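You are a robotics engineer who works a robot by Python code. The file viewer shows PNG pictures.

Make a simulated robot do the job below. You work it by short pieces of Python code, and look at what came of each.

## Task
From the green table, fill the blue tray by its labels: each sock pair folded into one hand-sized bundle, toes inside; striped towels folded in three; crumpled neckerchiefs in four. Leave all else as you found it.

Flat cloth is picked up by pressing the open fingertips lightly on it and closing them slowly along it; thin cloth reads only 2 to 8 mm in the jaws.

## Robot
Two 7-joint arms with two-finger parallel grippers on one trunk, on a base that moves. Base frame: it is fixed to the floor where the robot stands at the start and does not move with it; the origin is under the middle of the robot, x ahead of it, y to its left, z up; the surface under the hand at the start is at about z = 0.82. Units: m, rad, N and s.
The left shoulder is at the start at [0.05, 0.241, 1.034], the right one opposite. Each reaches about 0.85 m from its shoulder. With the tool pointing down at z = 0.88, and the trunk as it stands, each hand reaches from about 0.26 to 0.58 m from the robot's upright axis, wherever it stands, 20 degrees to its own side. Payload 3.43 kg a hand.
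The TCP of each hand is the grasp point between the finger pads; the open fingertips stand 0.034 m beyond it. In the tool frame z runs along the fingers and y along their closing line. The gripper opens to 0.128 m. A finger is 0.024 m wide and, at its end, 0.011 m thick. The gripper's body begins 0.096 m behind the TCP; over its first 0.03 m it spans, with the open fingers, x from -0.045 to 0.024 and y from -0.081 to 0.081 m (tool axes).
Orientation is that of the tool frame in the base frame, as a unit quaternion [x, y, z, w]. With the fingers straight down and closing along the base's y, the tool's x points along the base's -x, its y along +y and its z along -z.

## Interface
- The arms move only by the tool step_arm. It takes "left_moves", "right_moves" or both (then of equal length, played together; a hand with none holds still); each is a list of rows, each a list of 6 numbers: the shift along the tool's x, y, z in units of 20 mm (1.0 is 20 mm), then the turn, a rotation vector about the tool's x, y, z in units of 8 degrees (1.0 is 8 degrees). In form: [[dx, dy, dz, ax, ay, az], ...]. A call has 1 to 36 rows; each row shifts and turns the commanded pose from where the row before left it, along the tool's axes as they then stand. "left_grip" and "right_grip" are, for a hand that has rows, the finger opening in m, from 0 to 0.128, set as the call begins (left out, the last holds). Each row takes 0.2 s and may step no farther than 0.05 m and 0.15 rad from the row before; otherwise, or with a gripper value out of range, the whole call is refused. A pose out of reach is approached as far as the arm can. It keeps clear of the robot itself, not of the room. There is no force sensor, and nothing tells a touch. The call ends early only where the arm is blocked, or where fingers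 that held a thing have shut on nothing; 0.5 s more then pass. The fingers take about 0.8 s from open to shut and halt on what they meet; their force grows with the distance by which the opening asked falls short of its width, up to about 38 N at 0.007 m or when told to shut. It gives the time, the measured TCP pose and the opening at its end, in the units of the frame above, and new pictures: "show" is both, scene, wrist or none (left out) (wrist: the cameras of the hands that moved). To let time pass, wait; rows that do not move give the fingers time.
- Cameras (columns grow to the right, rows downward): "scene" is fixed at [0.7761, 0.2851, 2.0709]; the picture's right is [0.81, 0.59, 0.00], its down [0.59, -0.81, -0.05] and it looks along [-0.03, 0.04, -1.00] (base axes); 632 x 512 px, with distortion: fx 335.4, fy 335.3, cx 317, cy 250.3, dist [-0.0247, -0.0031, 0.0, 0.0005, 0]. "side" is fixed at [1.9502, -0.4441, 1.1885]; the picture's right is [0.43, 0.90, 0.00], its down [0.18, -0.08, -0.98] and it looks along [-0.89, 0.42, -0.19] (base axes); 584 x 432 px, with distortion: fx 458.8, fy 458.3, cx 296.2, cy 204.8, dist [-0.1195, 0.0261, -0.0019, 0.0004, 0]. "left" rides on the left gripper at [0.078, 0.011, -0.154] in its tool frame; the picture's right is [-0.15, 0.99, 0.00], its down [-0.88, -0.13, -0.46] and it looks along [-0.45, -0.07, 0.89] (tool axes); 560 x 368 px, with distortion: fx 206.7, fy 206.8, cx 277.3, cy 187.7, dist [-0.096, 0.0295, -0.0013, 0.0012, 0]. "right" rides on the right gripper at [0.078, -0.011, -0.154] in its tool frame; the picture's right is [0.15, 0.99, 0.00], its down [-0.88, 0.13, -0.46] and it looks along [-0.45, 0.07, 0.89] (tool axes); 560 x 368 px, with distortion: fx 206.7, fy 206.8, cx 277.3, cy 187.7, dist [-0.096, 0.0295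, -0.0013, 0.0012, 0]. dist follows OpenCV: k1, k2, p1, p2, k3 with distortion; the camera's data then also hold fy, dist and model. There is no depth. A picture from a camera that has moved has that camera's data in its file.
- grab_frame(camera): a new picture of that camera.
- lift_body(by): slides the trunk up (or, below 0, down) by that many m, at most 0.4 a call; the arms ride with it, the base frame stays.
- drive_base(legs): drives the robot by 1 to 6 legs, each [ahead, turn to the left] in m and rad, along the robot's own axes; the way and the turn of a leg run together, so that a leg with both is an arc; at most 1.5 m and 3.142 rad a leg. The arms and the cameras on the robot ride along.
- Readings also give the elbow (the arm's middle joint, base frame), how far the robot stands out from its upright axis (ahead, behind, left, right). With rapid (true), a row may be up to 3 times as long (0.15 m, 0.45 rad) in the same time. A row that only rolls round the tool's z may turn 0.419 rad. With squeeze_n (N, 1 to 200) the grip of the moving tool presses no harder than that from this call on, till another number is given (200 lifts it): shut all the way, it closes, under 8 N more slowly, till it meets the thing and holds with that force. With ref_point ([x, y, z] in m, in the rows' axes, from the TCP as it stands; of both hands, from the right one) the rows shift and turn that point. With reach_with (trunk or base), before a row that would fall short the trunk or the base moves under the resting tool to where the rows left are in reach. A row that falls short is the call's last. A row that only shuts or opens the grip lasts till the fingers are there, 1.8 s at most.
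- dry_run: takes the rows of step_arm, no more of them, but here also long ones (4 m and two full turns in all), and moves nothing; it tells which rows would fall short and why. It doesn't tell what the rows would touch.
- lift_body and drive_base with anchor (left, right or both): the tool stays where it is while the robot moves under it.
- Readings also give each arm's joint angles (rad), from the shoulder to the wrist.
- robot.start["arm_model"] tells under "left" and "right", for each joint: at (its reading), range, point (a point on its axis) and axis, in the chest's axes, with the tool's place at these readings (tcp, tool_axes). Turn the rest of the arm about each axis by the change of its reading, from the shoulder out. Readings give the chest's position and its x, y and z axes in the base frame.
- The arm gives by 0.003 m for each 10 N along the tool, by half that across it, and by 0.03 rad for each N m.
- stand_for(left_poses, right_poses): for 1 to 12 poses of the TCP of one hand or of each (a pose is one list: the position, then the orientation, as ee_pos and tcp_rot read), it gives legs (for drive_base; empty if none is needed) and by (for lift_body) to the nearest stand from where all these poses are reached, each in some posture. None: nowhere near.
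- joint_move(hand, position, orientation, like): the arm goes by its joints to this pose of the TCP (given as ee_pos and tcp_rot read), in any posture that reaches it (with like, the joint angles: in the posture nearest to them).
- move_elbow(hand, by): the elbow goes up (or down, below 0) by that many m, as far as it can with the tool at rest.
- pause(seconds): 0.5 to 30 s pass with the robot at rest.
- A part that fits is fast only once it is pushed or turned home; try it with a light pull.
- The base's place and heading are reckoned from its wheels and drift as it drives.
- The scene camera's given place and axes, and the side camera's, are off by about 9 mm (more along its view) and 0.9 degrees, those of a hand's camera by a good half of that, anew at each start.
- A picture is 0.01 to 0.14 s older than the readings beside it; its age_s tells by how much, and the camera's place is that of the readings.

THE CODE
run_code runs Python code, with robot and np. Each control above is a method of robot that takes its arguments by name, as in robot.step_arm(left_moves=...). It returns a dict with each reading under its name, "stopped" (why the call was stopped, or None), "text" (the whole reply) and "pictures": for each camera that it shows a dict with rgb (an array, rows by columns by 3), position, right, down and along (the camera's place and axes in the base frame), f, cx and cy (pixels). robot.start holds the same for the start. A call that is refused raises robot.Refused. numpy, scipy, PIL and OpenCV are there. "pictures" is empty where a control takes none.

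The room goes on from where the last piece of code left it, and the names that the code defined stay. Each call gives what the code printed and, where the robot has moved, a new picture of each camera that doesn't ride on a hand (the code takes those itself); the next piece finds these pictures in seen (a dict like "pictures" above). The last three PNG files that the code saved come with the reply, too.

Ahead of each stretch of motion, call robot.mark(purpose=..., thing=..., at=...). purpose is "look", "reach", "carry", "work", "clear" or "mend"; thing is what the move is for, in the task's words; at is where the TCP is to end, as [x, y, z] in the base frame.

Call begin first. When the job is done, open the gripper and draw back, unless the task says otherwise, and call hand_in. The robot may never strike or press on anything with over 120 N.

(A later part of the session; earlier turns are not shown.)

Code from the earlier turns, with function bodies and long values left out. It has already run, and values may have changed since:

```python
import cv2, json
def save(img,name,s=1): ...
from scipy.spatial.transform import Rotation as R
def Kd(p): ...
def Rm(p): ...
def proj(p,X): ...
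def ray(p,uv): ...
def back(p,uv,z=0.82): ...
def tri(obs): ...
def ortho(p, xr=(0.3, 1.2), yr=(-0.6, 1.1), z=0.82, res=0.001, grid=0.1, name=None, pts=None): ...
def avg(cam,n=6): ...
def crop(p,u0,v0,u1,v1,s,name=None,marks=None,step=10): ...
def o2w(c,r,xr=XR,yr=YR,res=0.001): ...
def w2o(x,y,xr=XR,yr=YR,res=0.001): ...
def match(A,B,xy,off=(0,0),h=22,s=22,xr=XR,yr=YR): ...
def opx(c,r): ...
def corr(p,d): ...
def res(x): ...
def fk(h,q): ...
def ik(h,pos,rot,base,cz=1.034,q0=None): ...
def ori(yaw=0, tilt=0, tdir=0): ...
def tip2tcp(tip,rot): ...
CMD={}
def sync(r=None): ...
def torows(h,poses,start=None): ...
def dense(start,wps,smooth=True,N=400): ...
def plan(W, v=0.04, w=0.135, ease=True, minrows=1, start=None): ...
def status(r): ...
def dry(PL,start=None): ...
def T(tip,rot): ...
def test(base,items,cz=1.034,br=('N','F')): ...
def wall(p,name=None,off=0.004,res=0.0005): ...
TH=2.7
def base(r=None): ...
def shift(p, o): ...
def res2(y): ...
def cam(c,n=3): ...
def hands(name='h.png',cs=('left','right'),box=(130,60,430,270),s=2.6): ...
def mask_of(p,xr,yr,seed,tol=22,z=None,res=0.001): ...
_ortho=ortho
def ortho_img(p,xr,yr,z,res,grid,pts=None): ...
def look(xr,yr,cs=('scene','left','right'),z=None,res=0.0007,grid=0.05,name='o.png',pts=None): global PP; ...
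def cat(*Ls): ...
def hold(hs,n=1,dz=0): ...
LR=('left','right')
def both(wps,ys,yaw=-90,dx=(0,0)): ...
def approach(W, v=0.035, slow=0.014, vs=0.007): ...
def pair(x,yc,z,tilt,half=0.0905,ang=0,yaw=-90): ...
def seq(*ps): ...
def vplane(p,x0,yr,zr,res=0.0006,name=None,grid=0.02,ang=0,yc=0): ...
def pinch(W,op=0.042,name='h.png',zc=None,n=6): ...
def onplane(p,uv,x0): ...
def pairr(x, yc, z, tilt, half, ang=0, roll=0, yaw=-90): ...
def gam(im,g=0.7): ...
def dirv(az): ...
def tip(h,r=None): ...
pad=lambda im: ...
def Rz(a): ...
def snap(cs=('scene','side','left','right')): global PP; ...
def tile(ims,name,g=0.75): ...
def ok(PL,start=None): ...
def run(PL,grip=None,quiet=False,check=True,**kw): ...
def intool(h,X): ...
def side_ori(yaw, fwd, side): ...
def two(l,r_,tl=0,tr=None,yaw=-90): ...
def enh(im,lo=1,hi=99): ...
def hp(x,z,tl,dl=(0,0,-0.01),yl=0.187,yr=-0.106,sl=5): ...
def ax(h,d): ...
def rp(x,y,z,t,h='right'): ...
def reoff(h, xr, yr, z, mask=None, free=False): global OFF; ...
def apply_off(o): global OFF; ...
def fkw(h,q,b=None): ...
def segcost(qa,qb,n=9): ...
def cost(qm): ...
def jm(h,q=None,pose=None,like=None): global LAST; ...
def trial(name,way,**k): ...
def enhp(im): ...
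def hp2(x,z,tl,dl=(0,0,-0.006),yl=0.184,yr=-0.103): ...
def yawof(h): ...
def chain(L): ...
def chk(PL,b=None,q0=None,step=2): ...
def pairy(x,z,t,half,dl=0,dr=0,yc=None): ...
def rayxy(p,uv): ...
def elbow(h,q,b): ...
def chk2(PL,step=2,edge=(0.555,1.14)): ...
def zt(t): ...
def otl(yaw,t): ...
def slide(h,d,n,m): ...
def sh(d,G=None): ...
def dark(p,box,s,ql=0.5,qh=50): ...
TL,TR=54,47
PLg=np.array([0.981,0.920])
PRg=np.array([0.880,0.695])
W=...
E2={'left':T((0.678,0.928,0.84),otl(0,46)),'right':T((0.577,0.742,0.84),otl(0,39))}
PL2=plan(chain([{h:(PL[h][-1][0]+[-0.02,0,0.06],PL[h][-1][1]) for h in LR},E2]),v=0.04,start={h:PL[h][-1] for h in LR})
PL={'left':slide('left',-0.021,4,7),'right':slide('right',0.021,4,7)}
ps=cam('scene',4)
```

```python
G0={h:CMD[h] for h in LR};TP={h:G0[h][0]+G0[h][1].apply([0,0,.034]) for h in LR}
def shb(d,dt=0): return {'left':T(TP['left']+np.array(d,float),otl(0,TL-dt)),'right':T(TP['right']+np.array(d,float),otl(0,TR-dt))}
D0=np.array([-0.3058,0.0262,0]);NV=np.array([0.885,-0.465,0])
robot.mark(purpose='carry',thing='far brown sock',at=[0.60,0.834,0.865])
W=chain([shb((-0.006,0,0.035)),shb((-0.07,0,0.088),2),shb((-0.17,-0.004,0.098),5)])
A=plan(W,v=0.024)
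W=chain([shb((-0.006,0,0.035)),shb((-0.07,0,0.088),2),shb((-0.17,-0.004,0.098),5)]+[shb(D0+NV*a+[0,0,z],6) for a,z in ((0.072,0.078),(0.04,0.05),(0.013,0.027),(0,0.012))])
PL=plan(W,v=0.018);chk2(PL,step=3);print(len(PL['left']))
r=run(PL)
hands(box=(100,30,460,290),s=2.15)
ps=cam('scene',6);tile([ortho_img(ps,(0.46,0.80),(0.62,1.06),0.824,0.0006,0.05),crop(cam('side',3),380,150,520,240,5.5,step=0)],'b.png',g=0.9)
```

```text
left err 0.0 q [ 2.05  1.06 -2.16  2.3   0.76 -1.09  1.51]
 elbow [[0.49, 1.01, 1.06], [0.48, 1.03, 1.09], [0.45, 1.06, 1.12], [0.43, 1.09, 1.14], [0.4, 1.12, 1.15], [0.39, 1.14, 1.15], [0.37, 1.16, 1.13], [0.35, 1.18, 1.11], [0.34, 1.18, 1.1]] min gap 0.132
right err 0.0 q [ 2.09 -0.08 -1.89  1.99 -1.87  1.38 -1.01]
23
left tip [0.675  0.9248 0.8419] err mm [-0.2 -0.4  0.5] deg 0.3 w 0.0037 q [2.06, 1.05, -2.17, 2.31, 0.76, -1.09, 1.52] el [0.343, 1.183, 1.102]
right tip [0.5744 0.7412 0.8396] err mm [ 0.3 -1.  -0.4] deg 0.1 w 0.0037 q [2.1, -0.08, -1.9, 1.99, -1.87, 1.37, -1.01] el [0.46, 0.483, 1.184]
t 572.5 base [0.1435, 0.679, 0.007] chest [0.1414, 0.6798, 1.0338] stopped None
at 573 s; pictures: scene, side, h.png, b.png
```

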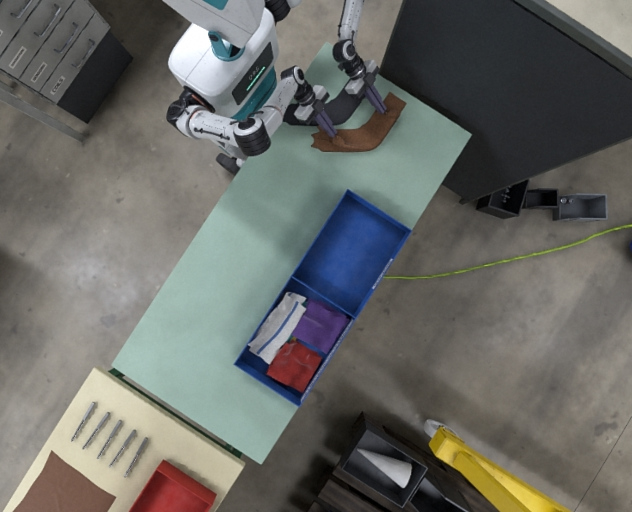

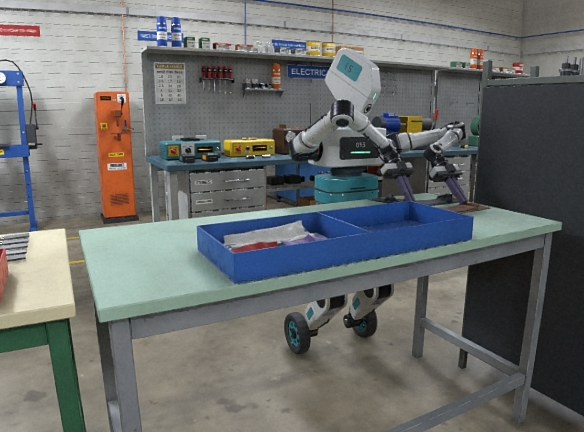

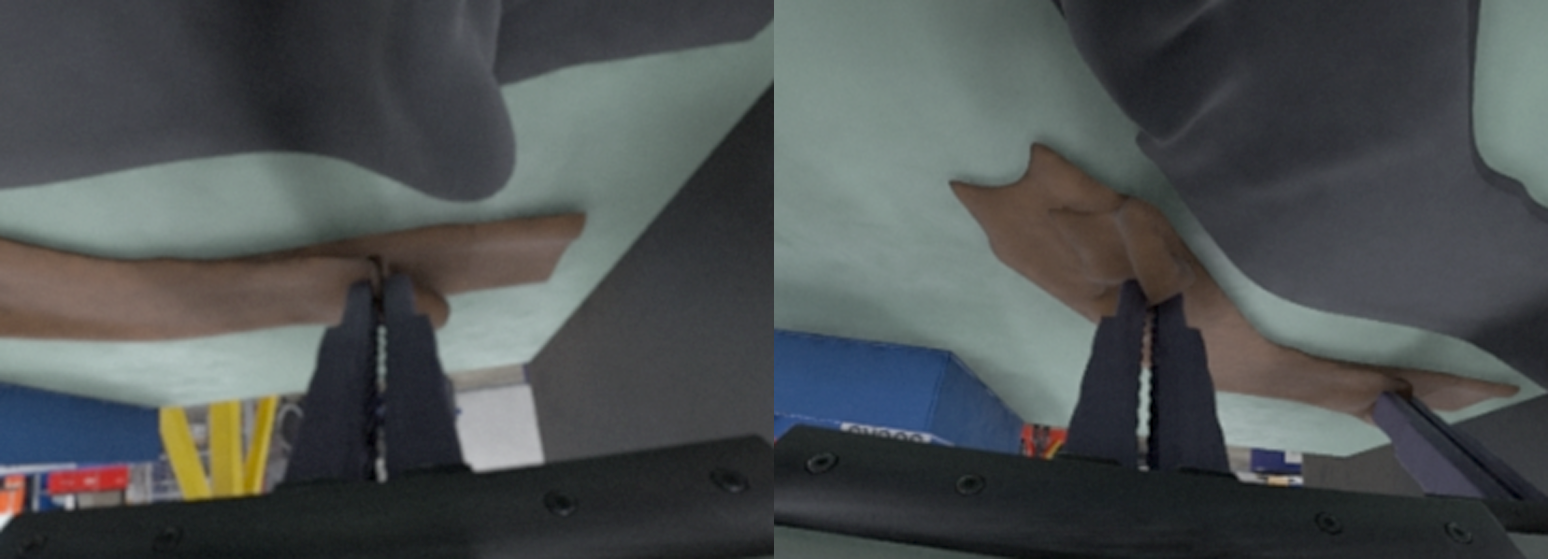

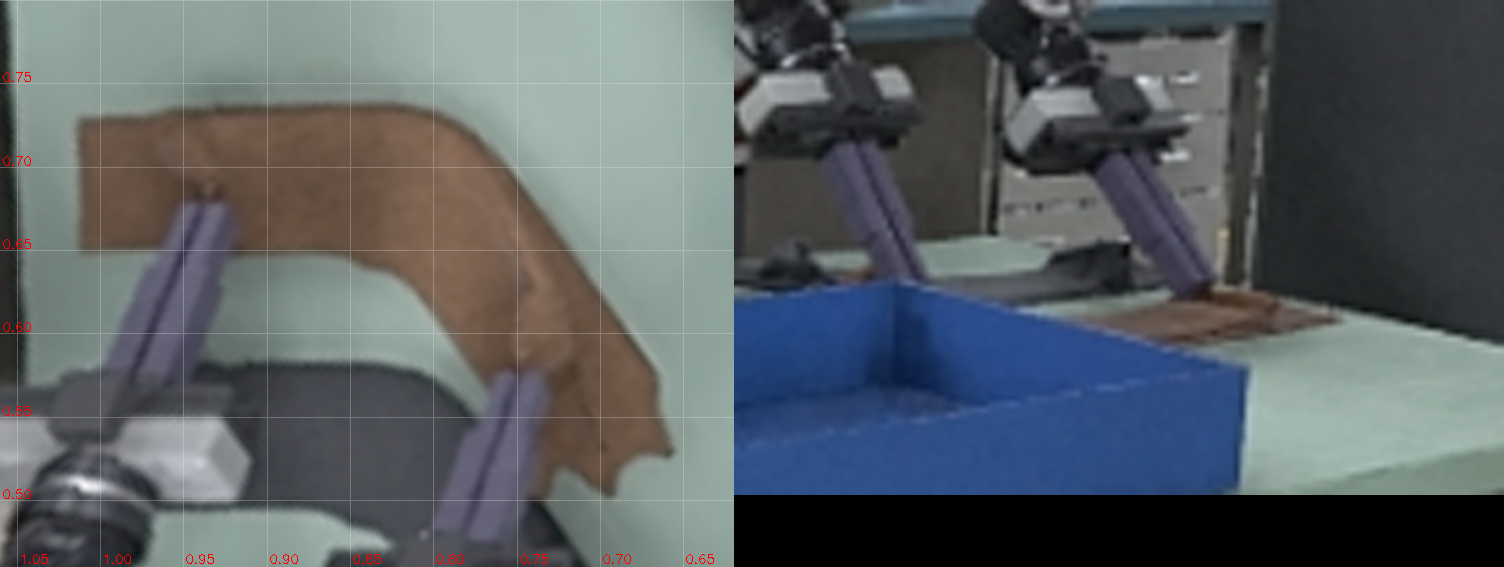

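```python
robot.mark(purpose='clear',thing='far brown sock',at=[0.60,0.83,0.92])
r=run({'right':[(CMD['right'][0]+[0,0,-0.005],CMD['right'][1]),(CMD['right'][0]+[0,0,-0.0098],CMD['right'][1])]},check=False)
A={'left':slide('left',0.021,4,5),'right':slide('right',-0.021,4,5)}
E={h:A[h][-1] for h in LR}
tl=E['left'][0]+E['left'][1].apply([0,0,.034]);tr=E['right'][0]+E['right'][1].apply([0,0,.034])
B=plan({'left':[T(tl+[-0.008,0,0.03],otl(0,46)),T(tl+[-0.04,0.01,0.085],otl(0,34))],'right':[T(tr+[-0.008,0,0.03],otl(0,39)),T(tr+[-0.035,0.02,0.085],otl(-10,26))]},v=0.022,start=E)
r=run(cat(A,B),grip={'left':0.046,'right':0.046},squeeze_n=200)
ps=cam('scene',8);tile([ortho_img(ps,(0.32,0.80),(0.62,1.06),0.824,0.0006,0.05),gam(crop(cam('right',4),120,40,440,260,2.5,step=0),0.7)],'b.png',g=0.9)
```

```text
left tip [0.675  0.925  0.8423] err mm [-0.2 -0.3  0.9] deg 0.3 w 0.0037 q [2.06, 1.05, -2.17, 2.31, 0.76, -1.09, 1.52] el [0.343, 1.183, 1.103]
right tip [0.5744 0.7417 0.8317] err mm [ 0.1 -0.5  1.4] deg 0.2 w 0.0037 q [2.09, -0.09, -1.91, 1.99, -1.89, 1.37, -0.99] el [0.462, 0.487, 1.18]
t 573.2 base [0.1434, 0.679, 0.007] chest [0.1413, 0.6798, 1.0339] stopped None
left tip [0.6353 0.9559 0.9268] err mm [ 0.1 -0.3  0.5] deg 0.2 w 0.0462 q [2.27, 1.14, -1.94, 2.18, 1.45, -1.32, 1.04] el [0.306, 1.196, 1.123]
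right tip [0.5389 0.7405 0.9154] err mm [-0.3 -0.6  0.2] deg 0.2 w 0.0462 q [2.19, -0.02, -1.67, 1.78, -1.41, 1.51, -1.2] el [0.446, 0.467, 1.211]
t 576.0 base [0.1434, 0.679, 0.007] chest [0.1415, 0.6798, 1.0336] stopped None
at 576 s; pictures: scene, side, b.png
```

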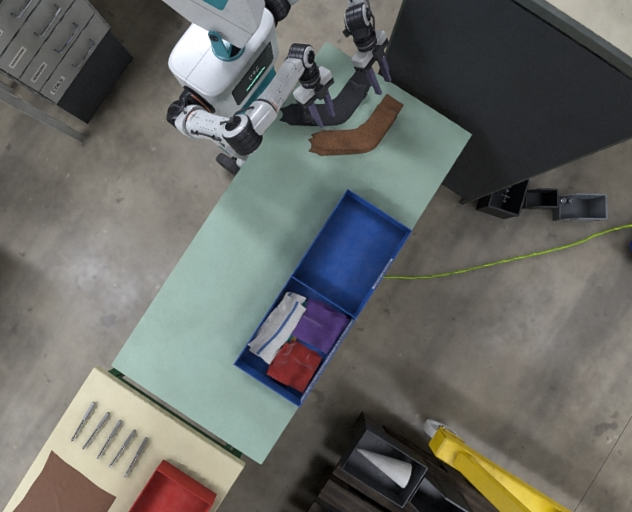

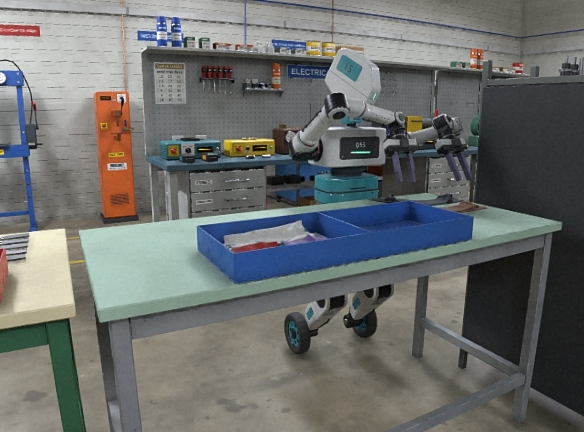

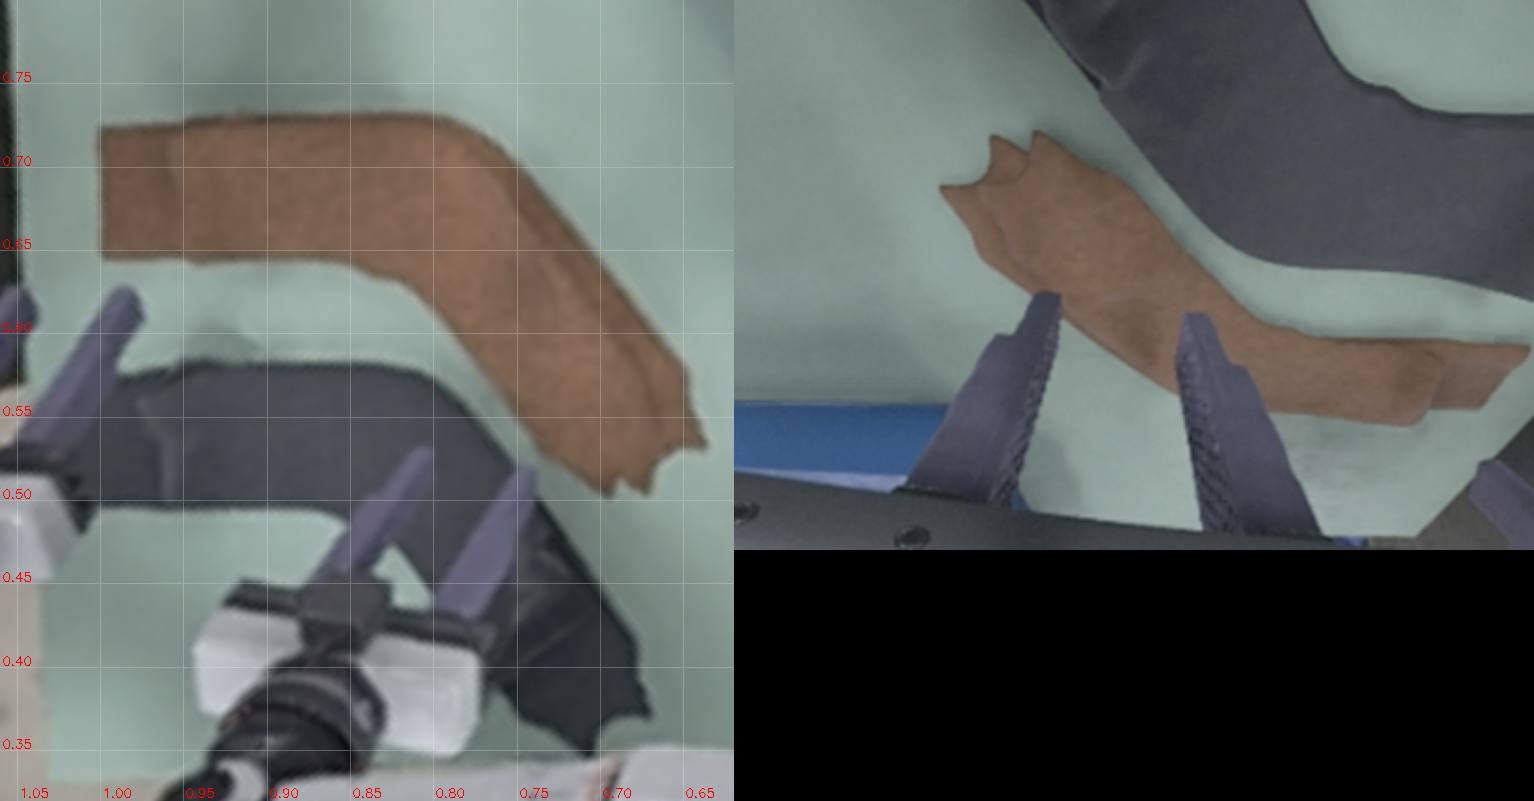

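```python
SO=np.array([(0.497,1.027),(0.577,1.027),(0.585,0.88),(0.585,0.84),(0.578,0.81),(0.56,0.785),(0.42,0.682),(0.376,0.673),(0.372,0.695),(0.35,0.710),(0.365,0.73),(0.375,0.752),(0.485,0.833),(0.492,0.857),(0.498,0.88)])
SB=np.array([0.5425,0.8255]);FD=np.array([-0.797,-0.604])
from matplotlib.path import Path as MP
```

```text
Traceback (most recent call last):
  File "code218", line 3, in <module>
    from matplotlib.path import Path as MP
ModuleNotFoundError: No module named 'matplotlib'
at 576 s; pictures: none, as the robot has not moved
```

```python
SO=np.array([(0.497,1.027),(0.577,1.027),(0.585,0.88),(0.585,0.84),(0.578,0.81),(0.56,0.785),(0.42,0.682),(0.376,0.673),(0.372,0.695),(0.35,0.710),(0.365,0.73),(0.375,0.752),(0.485,0.833),(0.492,0.857),(0.498,0.88)])
SB=np.array([0.5425,0.8255]);FD=np.array([-0.797,-0.604])
m=np.zeros((500,500),np.uint8);cv2.fillPoly(m,[np.round((SO-[0.3,0.6])*1000).astype(np.int32)],1)
yy,xx=np.nonzero(m[::3,::3]);SP=np.c_[xx*3/1000+0.3,yy*3/1000+0.6]
TOE=np.array([(0.376,0.673),(0.35,0.710),(0.372,0.695)])
def refl(Q,p,n): d=(Q-p)@n;return np.where((d<0)[:,None],Q-2*d[:,None]*n,Q),d<0
def dv(a): return np.array([np.cos(np.radians(a)),np.sin(np.radians(a))])
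def mask(Q):
    k=np.zeros((500,500),np.uint8);I=np.round((Q-[0.3,0.6])*1000).astype(int).clip(0,499);k[I[:,1],I[:,0]]=1
    return cv2.morphologyEx(k,cv2.MORPH_CLOSE,np.ones((7,7),np.uint8))
def fold(s,al,be,d2):
    P=SB+FD*s;Q,f1=refl(SP,P,dv(al));t,_=refl(TOE,P,dv(al))
    Q2,f2=refl(Q,P+dv(be)*d2,dv(be));t2,tf=refl(t,P+dv(be)*d2,dv(be))
    rect=cv2.minAreaRect((Q2*1000).astype(np.float32))[1]
    H=cv2.convexHull((Q2*1000).astype(np.float32))[:,0];dia=np.max(np.linalg.norm(H[:,None]-H[None],axis=2))
    I=np.round((t2-[0.3,0.6])*1000).astype(int);mg=[]
    for sel in (~f1&~f2,f2): mg.append(cv2.distanceTransform(mask(Q2[sel]),cv2.DIST_L2,3)[I[:,1],I[:,0]].min())
    return sorted(np.round(rect).tolist()),round(float(dia)),np.round(mg).tolist(),Q2,f1,f2,t2,P
res=[]
for s in (0.035,0.045,0.055,0.065):
  for al in range(54,68,2):
    for be in range(70,100,4):
      for d2 in (0.11,0.116,0.122,0.128):
        a=fold(s,al,be,d2);res.append((s,al,be,d2,a[0],a[1],a[2]))
for s in (0.035,0.045,0.055,0.065):
    g=sorted([x for x in res if x[0]==s],key=lambda x:x[5]-1.5*min(min(x[6]),16))
    for x in g[:4]: print(x)
print('cg',SP.mean(0))
```

```text
(0.035, 60, 94, 0.11, [114.0, 134.0], 146, [16.0, 16.0])
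(0.035, 60, 86, 0.11, [107.0, 129.0], 149, [16.0, 21.0])
(0.035, 60, 90, 0.11, [107.0, 133.0], 149, [16.0, 23.0])
(0.035, 60, 90, 0.116, [107.0, 139.0], 152, [16.0, 26.0])
(0.045, 58, 86, 0.11, [111.0, 131.0], 148, [17.0, 30.0])
(0.045, 58, 90, 0.11, [114.0, 132.0], 148, [17.0, 23.0])
(0.045, 58, 94, 0.116, [120.0, 141.0], 148, [17.0, 16.0])
(0.045, 58, 94, 0.11, [120.0, 135.0], 148, [17.0, 15.0])
(0.055, 56, 86, 0.116, [114.0, 141.0], 149, [16.0, 29.0])
(0.055, 56, 90, 0.116, [116.0, 145.0], 149, [16.0, 22.0])
(0.055, 56, 82, 0.116, [114.0, 136.0], 153, [16.0, 30.0])
(0.055, 56, 90, 0.11, [117.0, 139.0], 153, [16.0, 22.0])
(0.065, 54, 86, 0.122, [117.0, 150.0], 153, [19.0, 21.0])
(0.065, 54, 90, 0.116, [122.0, 146.0], 153, [19.0, 22.0])
(0.065, 54, 82, 0.122, [117.0, 145.0], 154, [19.0, 23.0])
(0.065, 54, 86, 0.116, [117.0, 144.0], 154, [19.0, 26.0])
cg [0.49920908 0.84179477]
at 576 s; pictures: none, as the robot has not moved
```

```python
PB=SB+FD*0.045;FV=dv(148)
C=PB+FV*0.006
robot.mark(purpose='reach',thing='black sock pair',at=[C[0],C[1],0.91])
W={'left':[T((0.44,1.03,0.96),otl(0,6))],'right':[T((*C,0.878),ori(-32))]}
PL=plan(W,v=0.03);chk2(PL)
r=run(PL,grip={'left':0.046,'right':0.082})
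pr=cam('right',10)
def dko(p,xr,yr,z,res,pts=None,qh=45):
    im=_ortho(p,xr,yr,z=z,res=res,grid=0).astype(float).mean(2);v=im[im>1];lo,hi=np.percentile(v,[0.3,qh]);im=np.clip((im-lo)/(hi-lo),0,1)*230
    im=np.repeat(im[...,None],3,2).astype(np.uint8)
    for g in np.arange(np.ceil(xr[0]/0.025)*0.025,xr[1],0.025): rr=int((xr[1]-g)/res);cv2.line(im,(0,rr),(12,rr),(255,0,0),1);cv2.putText(im,'%.3f'%g,(14,rr+4),0,0.4,(255,0,0),1)
    for g in np.arange(np.ceil(yr[0]/0.025)*0.025,yr[1],0.025): c=int((yr[1]-g)/res);cv2.line(im,(c,im.shape[0]),(c,im.shape[0]-12),(255,0,0),1);cv2.putText(im,'%.3f'%g,(c-18,im.shape[0]-15),0,0.4,(255,0,0),1)
    for q in (pts if pts is not None else []): cv2.circle(im,(int((yr[1]-q[1])/res),int((xr[1]-q[0])/res)),3,(255,0,255),-1)
    return im
pts=[C+dv(58)*a+FV*b for a in (-0.052,-0.041,0.041,0.052) for b in (-0.012,0.012)]
tile([dko(pr,(0.34,0.62),(0.66,0.92),0.826,0.00035,pts,qh=40),dark(pr,(140,40,420,260),2.9,0.2,40)],'a.png',g=0.9)
```

```text
left err 0.0 q [ 2.52  1.42 -1.82  2.19  2.04 -1.96  0.85]
 elbow [[0.3, 1.2, 1.12], [0.27, 1.21, 1.11], [0.25, 1.22, 1.1], [0.24, 1.22, 1.09], [0.23, 1.22, 1.09]] min gap 0.262
right err 0.0 q [ 1.99 -0.14 -1.64  1.41 -1.14  1.52 -1.05]
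left tip [0.4403 1.0292 0.9602] err mm [ 0.2 -0.9  0.2] deg 0.3 w 0.0462 q [2.5, 1.42, -1.8, 2.2, 2.04, -1.96, 0.86] el [0.233, 1.225, 1.086]
right tip [0.5021 0.8011 0.8778] err mm [ 0.6 -0.4 -0.2] deg 0.1 w 0.0823 q [1.99, -0.14, -1.64, 1.41, -1.14, 1.52, -1.06] el [0.471, 0.502, 1.156]
t 578.1 base [0.1434, 0.679, 0.007] chest [0.1416, 0.6798, 1.0344] stopped None
at 578 s; pictures: scene, side, a.png
```

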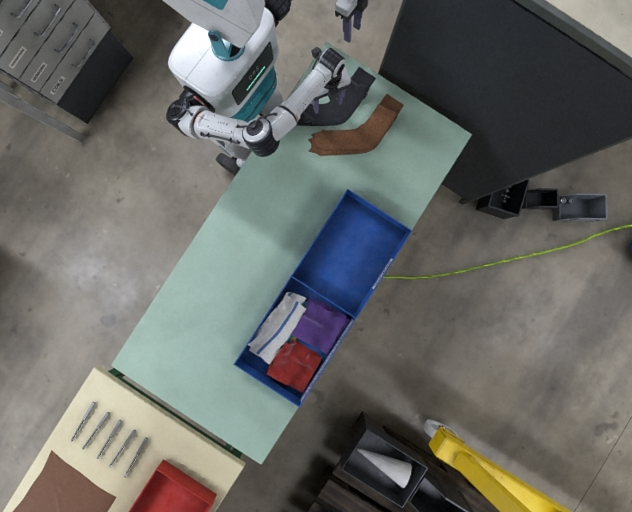

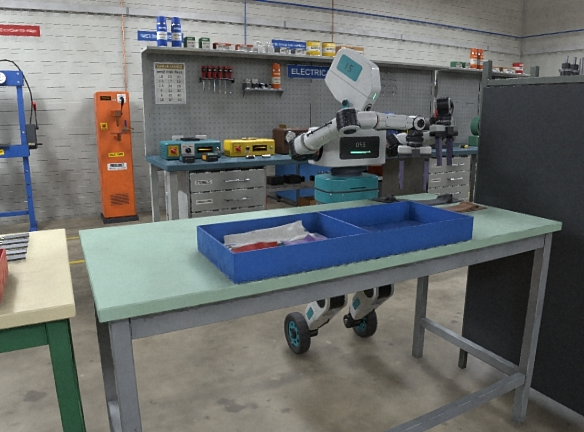

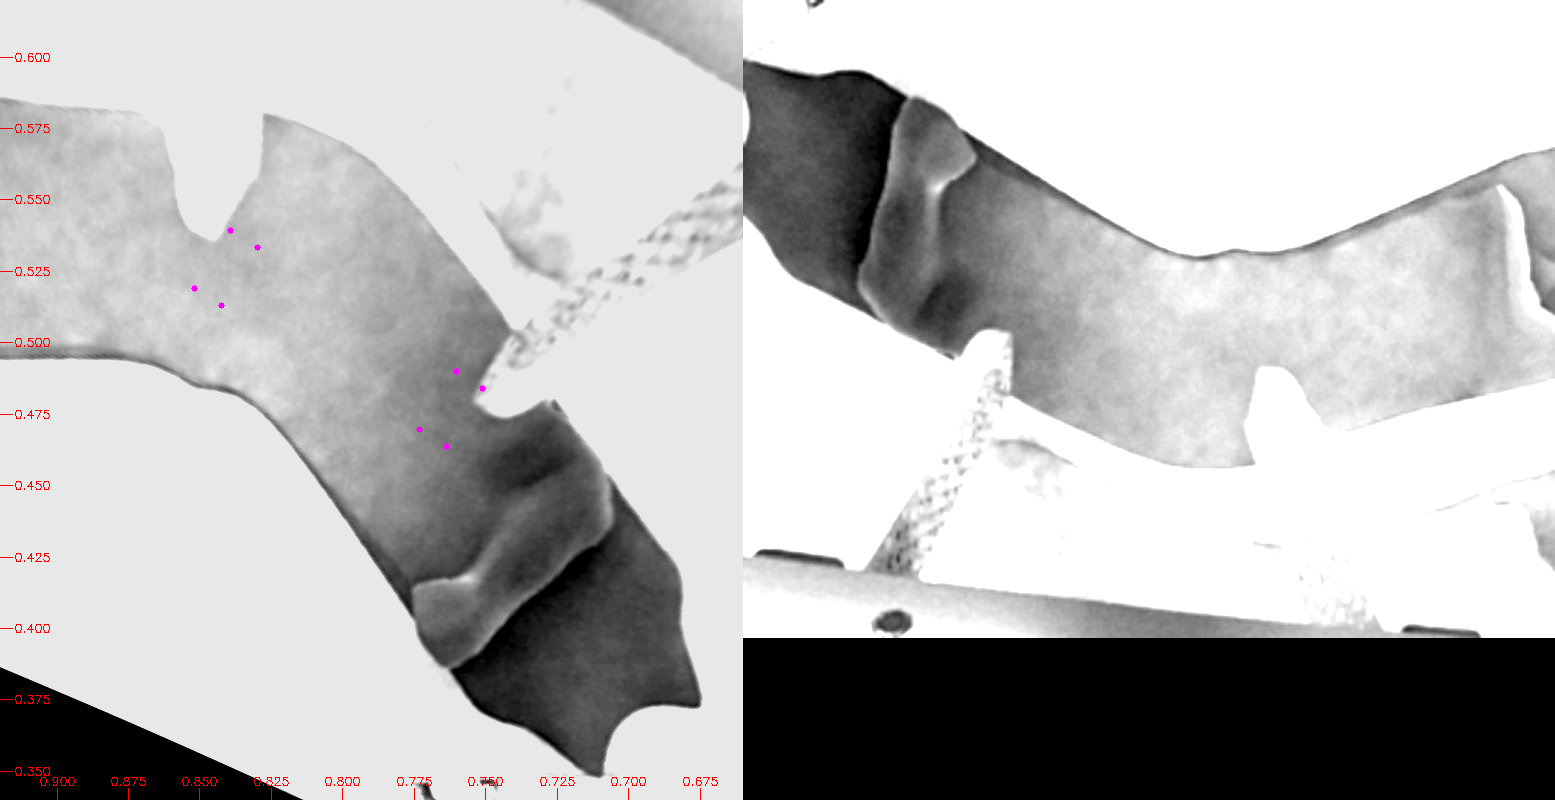

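```python
C=PB+FV*0.004
robot.mark(purpose='reach',thing='black sock pair',at=[C[0],C[1],0.857])
r=run(approach({'right':[T((*C,0.8198),ori(-32))]},v=0.025))
r=run(hold(['right'],8),grip={'right':0},squeeze_n=30)
pr=cam('right',8)
tile([gam(crop(pr,140,40,420,260,2.8,step=0),0.7),dark(pr,(140,40,420,260),2.8,0.2,40)],'a.png',g=1)
ps=cam('scene',6);tile([ortho_img(ps,(0.32,0.80),(0.62,1.06),0.824,0.0007,0.05),crop(cam('side',3),360,160,500,230,6,step=0)],'b.png',g=0.8)
```

```text
left tip [0.4396 1.0291 0.9604] err mm [-0.4 -1.   0.4] deg 0.3 w 0.0462 q [2.5, 1.41, -1.8, 2.2, 2.04, -1.96, 0.86] el [0.233, 1.224, 1.086]
right tip [0.5031 0.7999 0.8239] err mm [-0.2 -0.5  4.1] deg 0.2 w 0.0823 q [1.9, -0.14, -1.71, 1.47, -1.22, 1.42, -1.03] el [0.481, 0.502, 1.131]
t 579.6 base [0.1434, 0.679, 0.007] chest [0.141, 0.6797, 1.0346] stopped None
left tip [0.4397 1.0293 0.9605] err mm [-0.3 -0.8  0.5] deg 0.3 w 0.0462 q [2.5, 1.41, -1.8, 2.2, 2.04, -1.96, 0.86] el [0.234, 1.224, 1.086]
right tip [0.5032 0.8005 0.824 ] err mm [-0.  -0.   4.2] deg 0.2 w 0.0077 q [1.9, -0.14, -1.71, 1.47, -1.23, 1.42, -1.02] el [0.481, 0.502, 1.13]
t 583.8 base [0.1434, 0.679, 0.007] chest [0.141, 0.6798, 1.0345] stopped None
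at 584 s; pictures: scene, side, a.png, b.png
```

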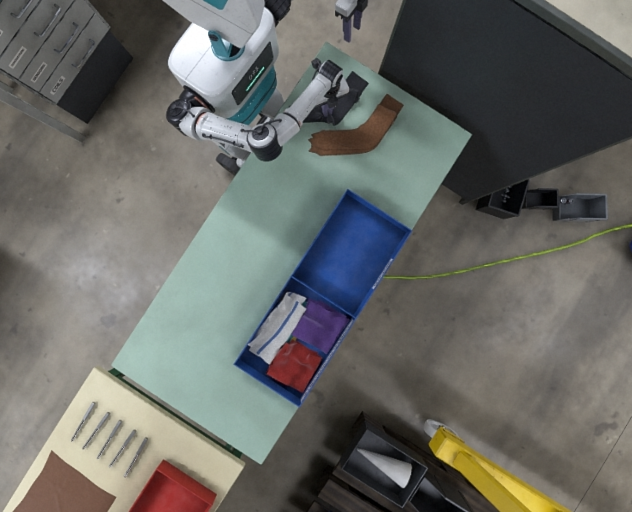

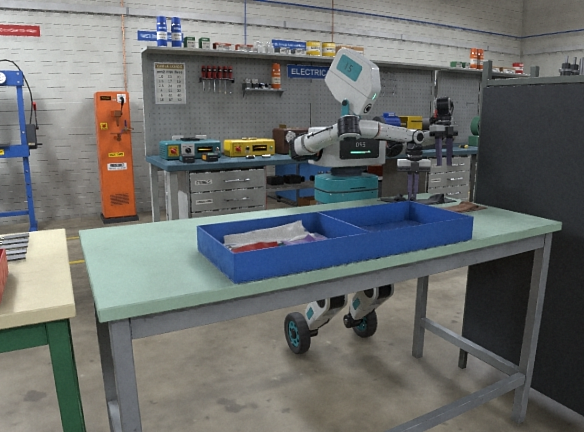

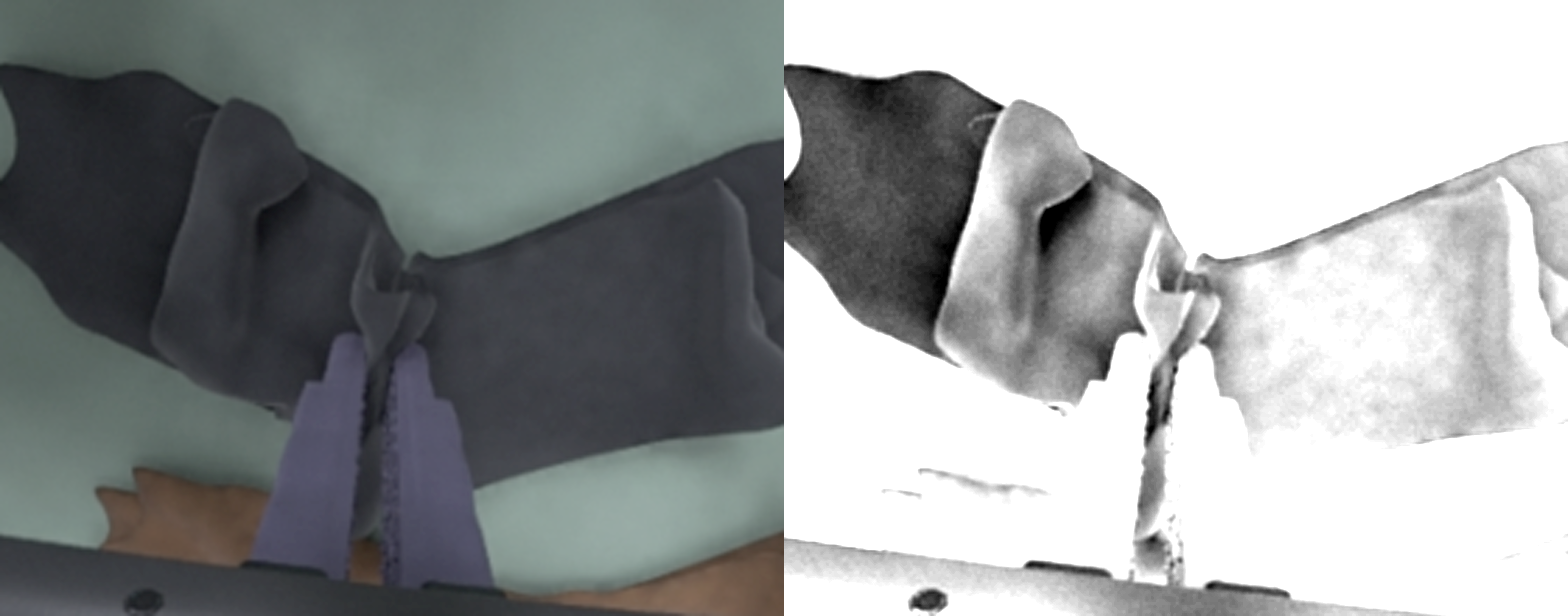

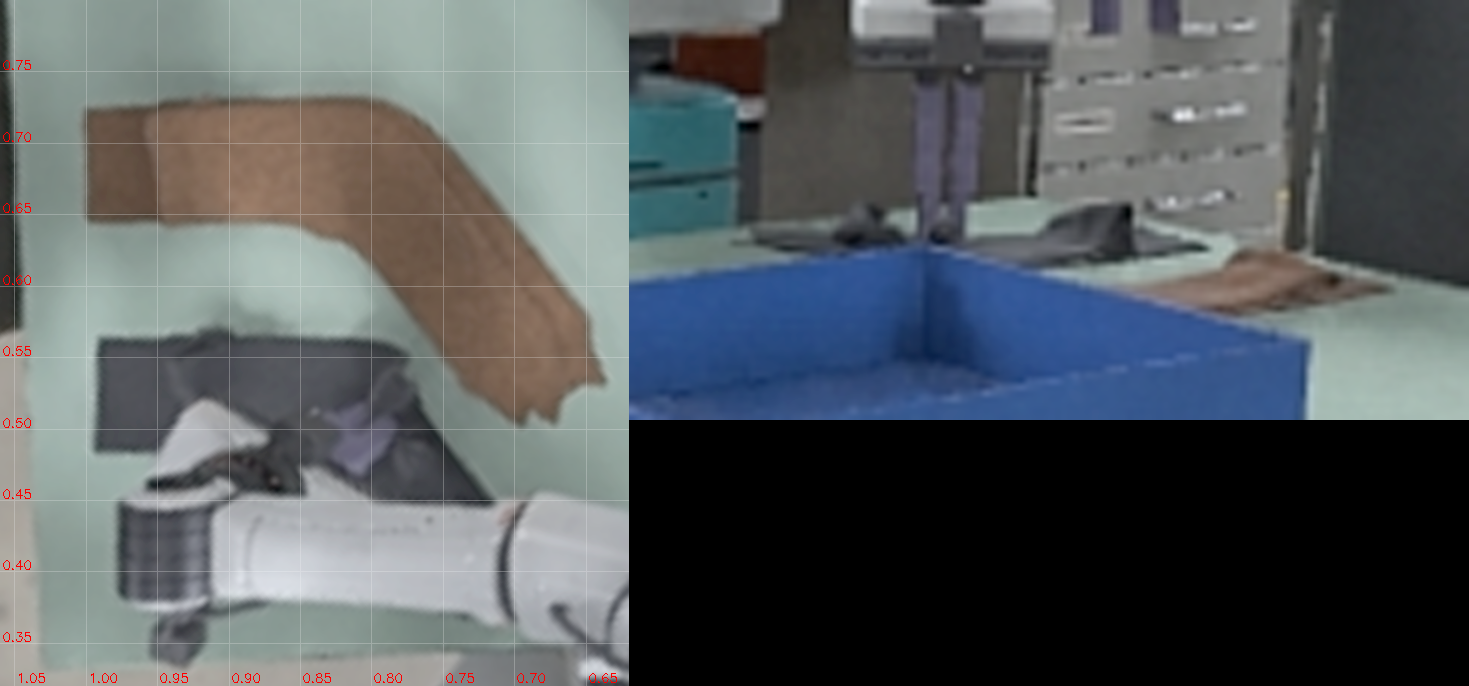

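```python
def hang(rho,phi,th=0,yaw=TH): return Rz(yaw)*R.from_euler('y',-th,degrees=True)*R.from_euler('x',-rho,degrees=True)*ori(-90)*R.from_euler('x',-phi,degrees=True)
a=fold(0.045,58,85,0.11);Q,_=refl(SP,a[7],dv(58));cg=Q.mean(0)-a[7];print('natural hang dir',np.degrees(np.arctan2(cg[1],cg[0])))
robot.mark(purpose='carry',thing='black sock pair',at=[0.70,0.38,1.13])
W={'right':[T((0.504,0.801,0.87),ori(-32)),T((0.508,0.805,0.95),hang(8,0,yaw=56)),T((0.53,0.765,1.04),hang(17,4,yaw=44)),T((0.61,0.58,1.09),hang(22,16,yaw=18)),T((0.71,0.36,1.10),hang(22,24))]}
PL=plan(W,v=0.028,w=0.1);chk2(PL);print(len(PL['right']))
r=run(PL)
snap();pr=cam('right',4)
tile([crop(cam('side',4),280,110,420,250,5,step=0),crop(pr,140,20,420,270,2.8,step=0)],'a.png',g=0.7)
```

```text
natural hang dir 75.08785635107002
right err 0.0 q [ 2.38  0.63 -1.86  1.36 -1.54  1.76 -1.12]
26
left tip [0.4401 1.0293 0.9603] err mm [ 0.1 -0.8  0.3] deg 0.3 w 0.0462 q [2.5, 1.41, -1.8, 2.2, 2.04, -1.96, 0.86] el [0.233, 1.224, 1.086]
right tip [0.711  0.36   1.0997] err mm [ 1.1  0.  -0.3] deg 0.3 w 0.0075 q [2.43, 0.61, -1.96, 1.35, -1.48, 1.71, -1.12] el [0.371, 0.276, 1.23]
t 589.4 base [0.1434, 0.679, 0.007] chest [0.1415, 0.6799, 1.0344] stopped None
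at 591 s; pictures: scene, side, a.png
```

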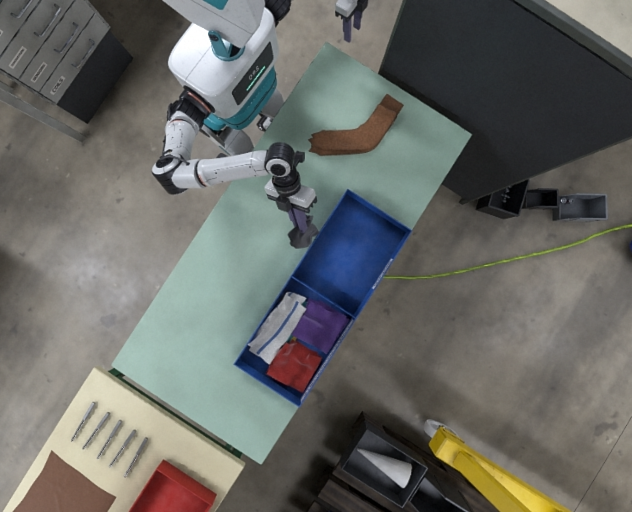

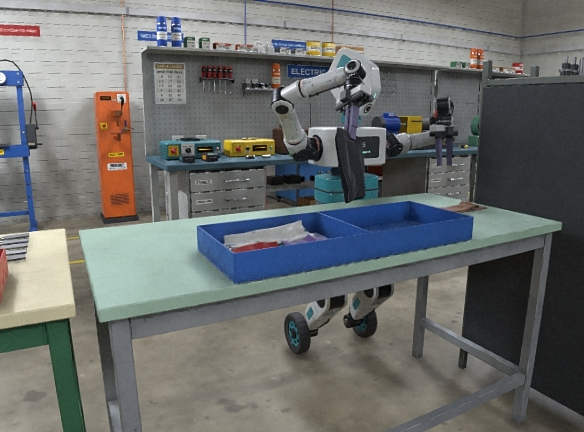

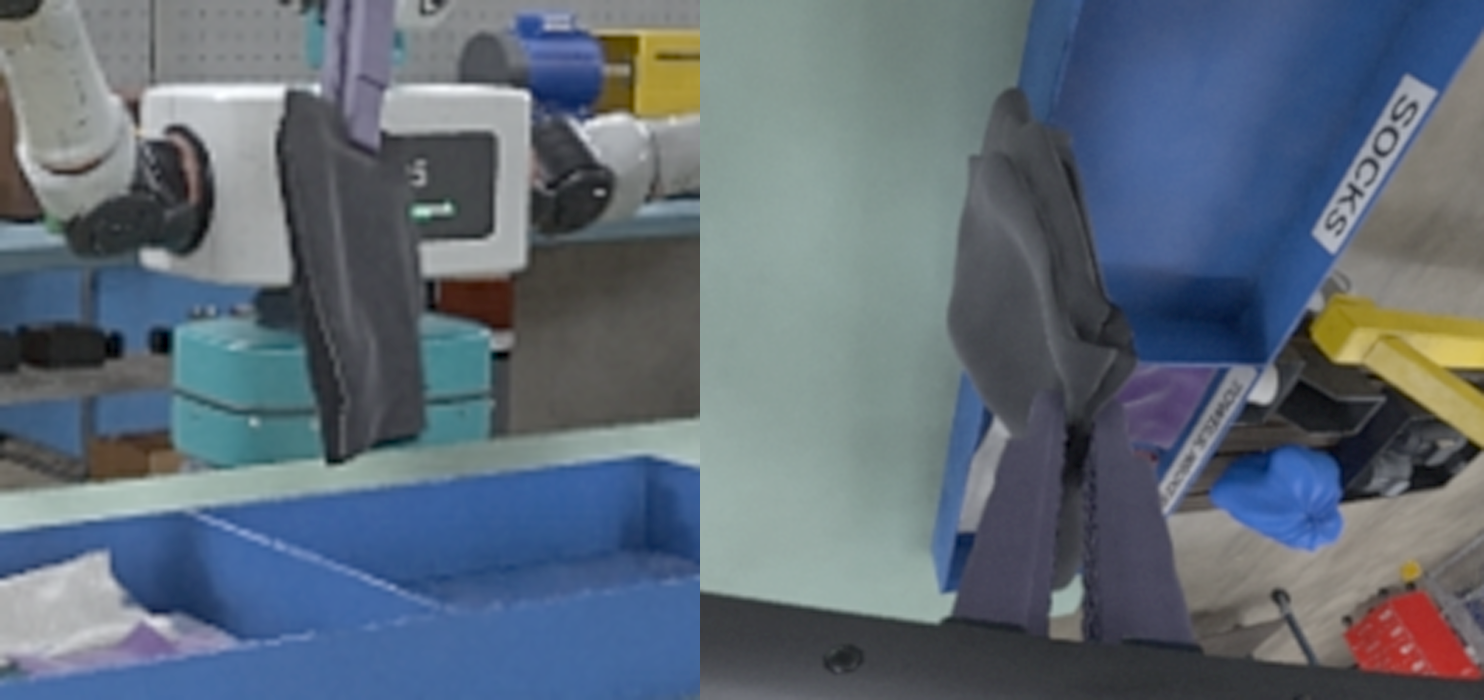

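```python
psd=cam('side',10);psc=cam('scene',10);pr=cam('right',8);pl=cam('left',8)
print(np.round(proj(pl,np.array([[0.71,0.36,1.0]])),0))
def cr2(p,box,s,g=0.55,step=10):
    im=crop(p,*box,s,step=step);return gam(im,g)
tile([cr2(psd,(320,115,385,215),8),cr2(psc,(275,205,335,265),10),cr2(pr,(220,40,340,220),4.4,step=20)],'a.png',g=1)
vplane(psd,0.72,(0.25,0.48),(0.86,1.15),res=0.0004,name='b.png',grid=0.02)
```

```text
[[-108.  382.]]
at 591 s; pictures: a.png, b.png
```

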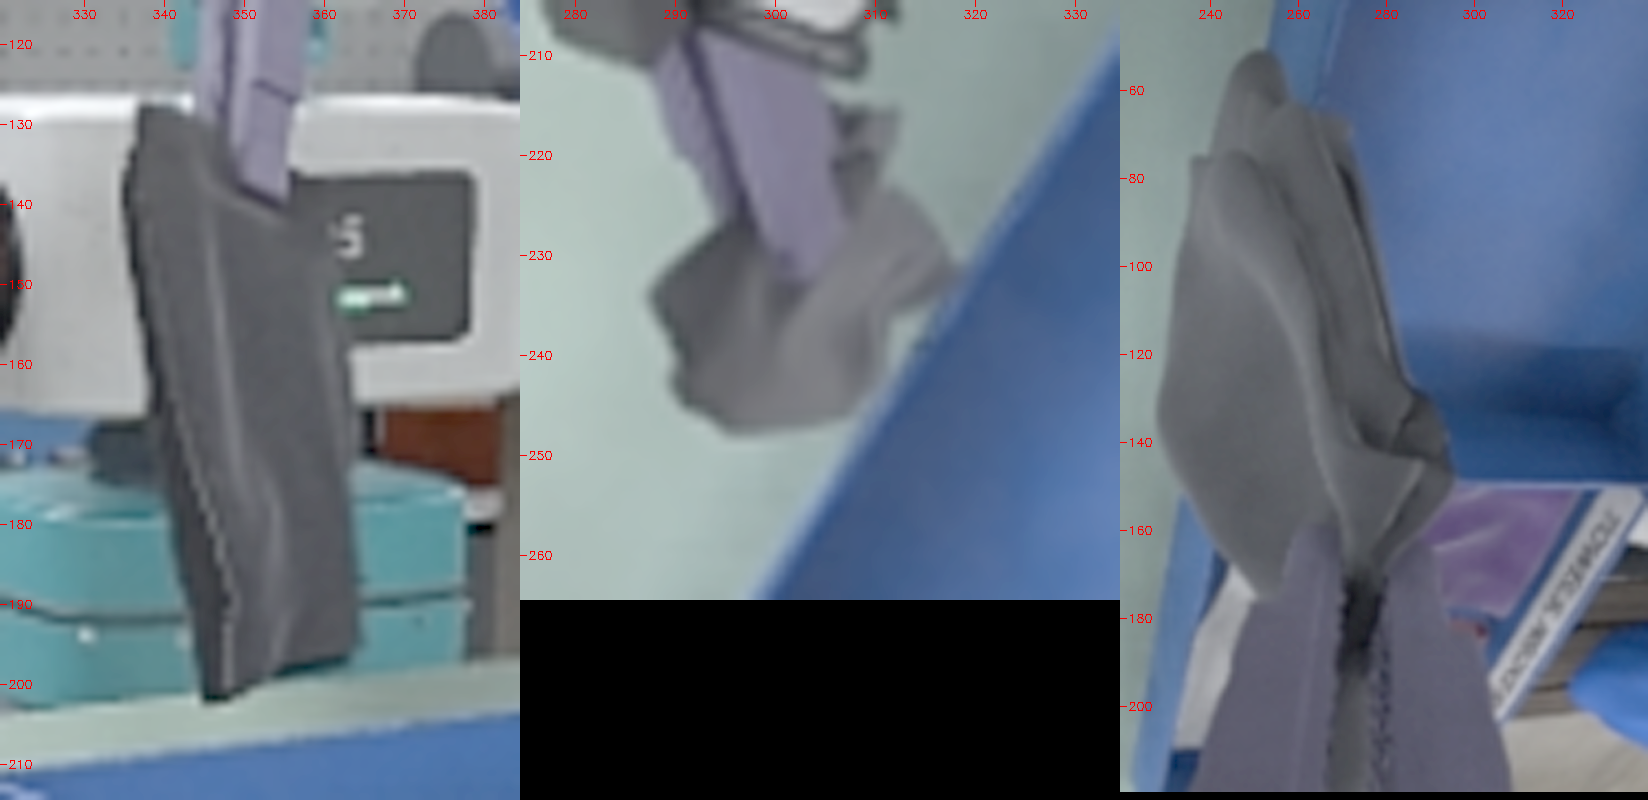

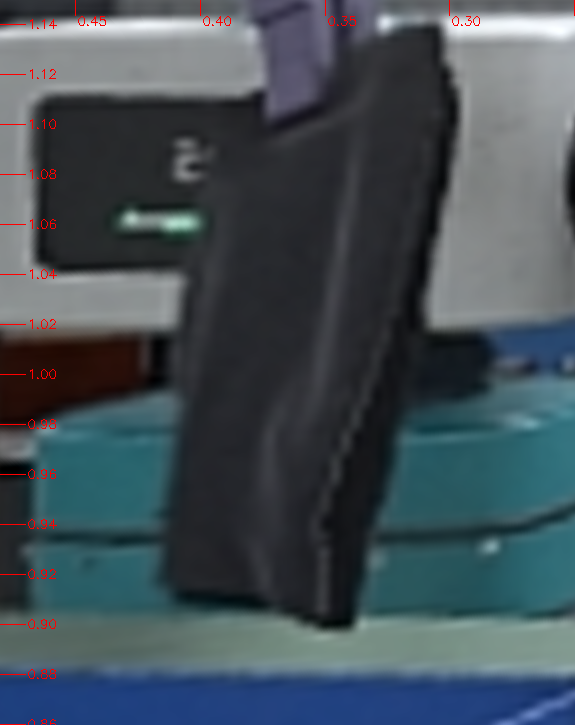

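```python
for n,uv,zs in (('cuff +y corner',(272,67),(0.90,0.92)),('inner corner',(264,65),(0.90,0.92)),('toe A',(236,75),(0.94,0.96,0.98)),('toe B',(251,52),(0.94,0.96,0.98)),('bulge',(228,135),(0.96,1.0,1.04))):
    print(n,[np.round(back(pr,np.array([uv],float),z)[0],3).tolist() for z in zs])
for uv in ((312,215),(307,215),(317,231),(311,223),(288,234),(296,247),(309,244)):
    print(uv,[np.round(back(psc,np.array([uv],float),z)[0][:2],3).tolist() for z in (0.91,0.96,1.05,1.12)])
print(tri([(psd,(364,196)),(pr,(272,67))]))
look((0.62,0.80),(0.26,0.50),cs=('scene','right'),z=0.92,res=0.00035,grid=0.025)
```

```text
cuff +y corner [[0.762, 0.393, 0.9], [0.753, 0.399, 0.92]]
inner corner [[0.748, 0.393, 0.9], [0.741, 0.399, 0.92]]
toe A [[0.698, 0.384, 0.94], [0.693, 0.392, 0.96], [0.687, 0.399, 0.98]]
toe B [[0.711, 0.417, 0.94], [0.705, 0.422, 0.96], [0.698, 0.427, 0.98]]
bulge [[0.699, 0.299, 0.96], [0.687, 0.328, 1.0], [0.676, 0.357, 1.04]]
(312, 215) [[0.694, 0.433], [0.698, 0.427], [0.705, 0.417], [0.711, 0.409]]
(307, 215) [[0.68, 0.423], [0.684, 0.417], [0.692, 0.408], [0.699, 0.4]]
(317, 231) [[0.741, 0.397], [0.743, 0.393], [0.747, 0.385], [0.75, 0.379]]
(311, 223) [[0.708, 0.408], [0.711, 0.403], [0.717, 0.395], [0.722, 0.388]]
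(288, 234) [[0.664, 0.329], [0.67, 0.328], [0.679, 0.325], [0.686, 0.323]]
(296, 247) [[0.714, 0.308], [0.717, 0.307], [0.723, 0.307], [0.727, 0.306]]
(309, 244) [[0.745, 0.343], [0.747, 0.341], [0.75, 0.338], [0.753, 0.335]]
(array([0.75098014, 0.3965713 , 0.92092314]), [array([1.1, 0. ]), array([-1.9,  1.8])])
at 591 s; pictures: o.png
```

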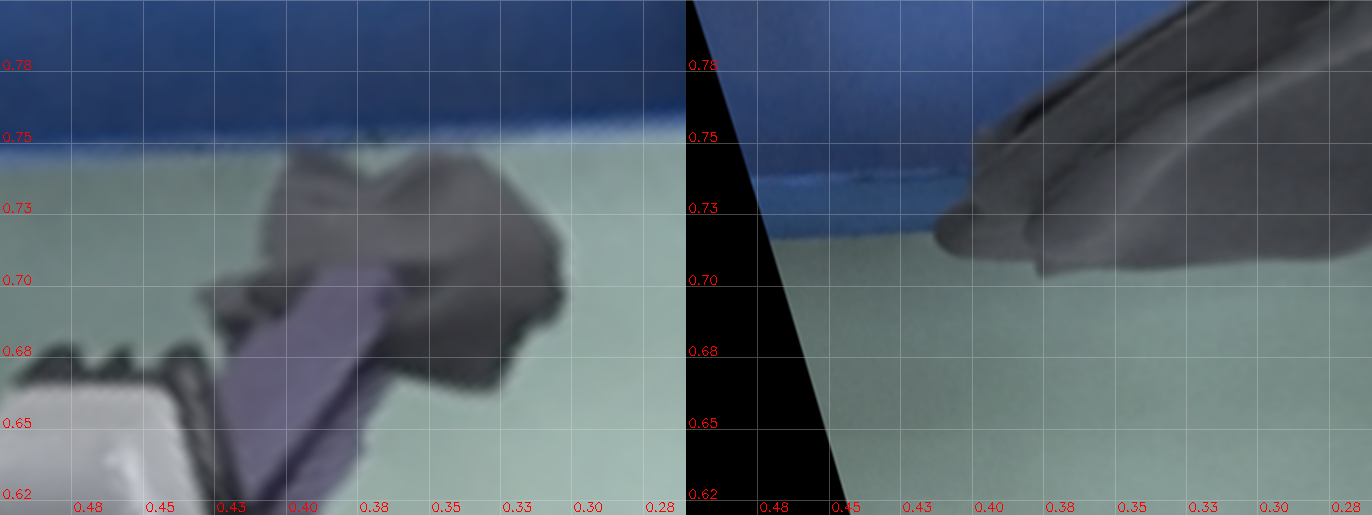

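```python
robot.mark(purpose='work',thing='black sock pair',at=[0.89,0.325,0.95])
W={'right':[T((0.775,0.335,1.095),hang(22,27)),T((0.782,0.33,1.045),hang(22,28)),T((0.788,0.33,1.018),hang(22,29)),T((0.812,0.328,1.001),hang(22,31)),T((0.862,0.319,0.970),hang(22,35)),T((0.905,0.313,0.933),hang(22,38))]}
PL=plan(W,v=0.015,w=0.1);chk2(PL);print(len(PL['right']))
r=run(PL)
psd=cam('side',6);psc=cam('scene',6);pr=cam('right',6)
tile([cr2(psd,(335,160,425,250),5.5,step=0),ortho_img(psc,(0.74,1.0),(0.21,0.47),0.84,0.0005,0.05),cr2(pr,(180,40,360,240),2.7,step=0)],'a.png',g=1)
tile([dko(pr,(0.74,0.98),(0.22,0.44),0.828,0.0003,qh=30),dko(psc,(0.74,0.98),(0.22,0.44),0.828,0.0003,qh=40)],'b.png',g=1)
```

```text
right err 0.0 q [ 1.96  0.55 -2.04  1.   -1.74  1.04 -1.21]
21
left tip [0.4402 1.0293 0.9602] err mm [ 0.2 -0.8  0.2] deg 0.3 w 0.0462 q [2.5, 1.41, -1.8, 2.2, 2.04, -1.96, 0.86] el [0.234, 1.224, 1.086]
right tip [0.9054 0.3132 0.9323] err mm [ 0.6  0.3 -0.5] deg 0.4 w 0.0075 q [1.95, 0.55, -2.02, 0.99, -1.75, 1.05, -1.22] el [0.45, 0.293, 1.128]
t 595.3 base [0.1434, 0.679, 0.007] chest [0.1416, 0.6799, 1.034] stopped None
at 596 s; pictures: scene, side, a.png, b.png
```

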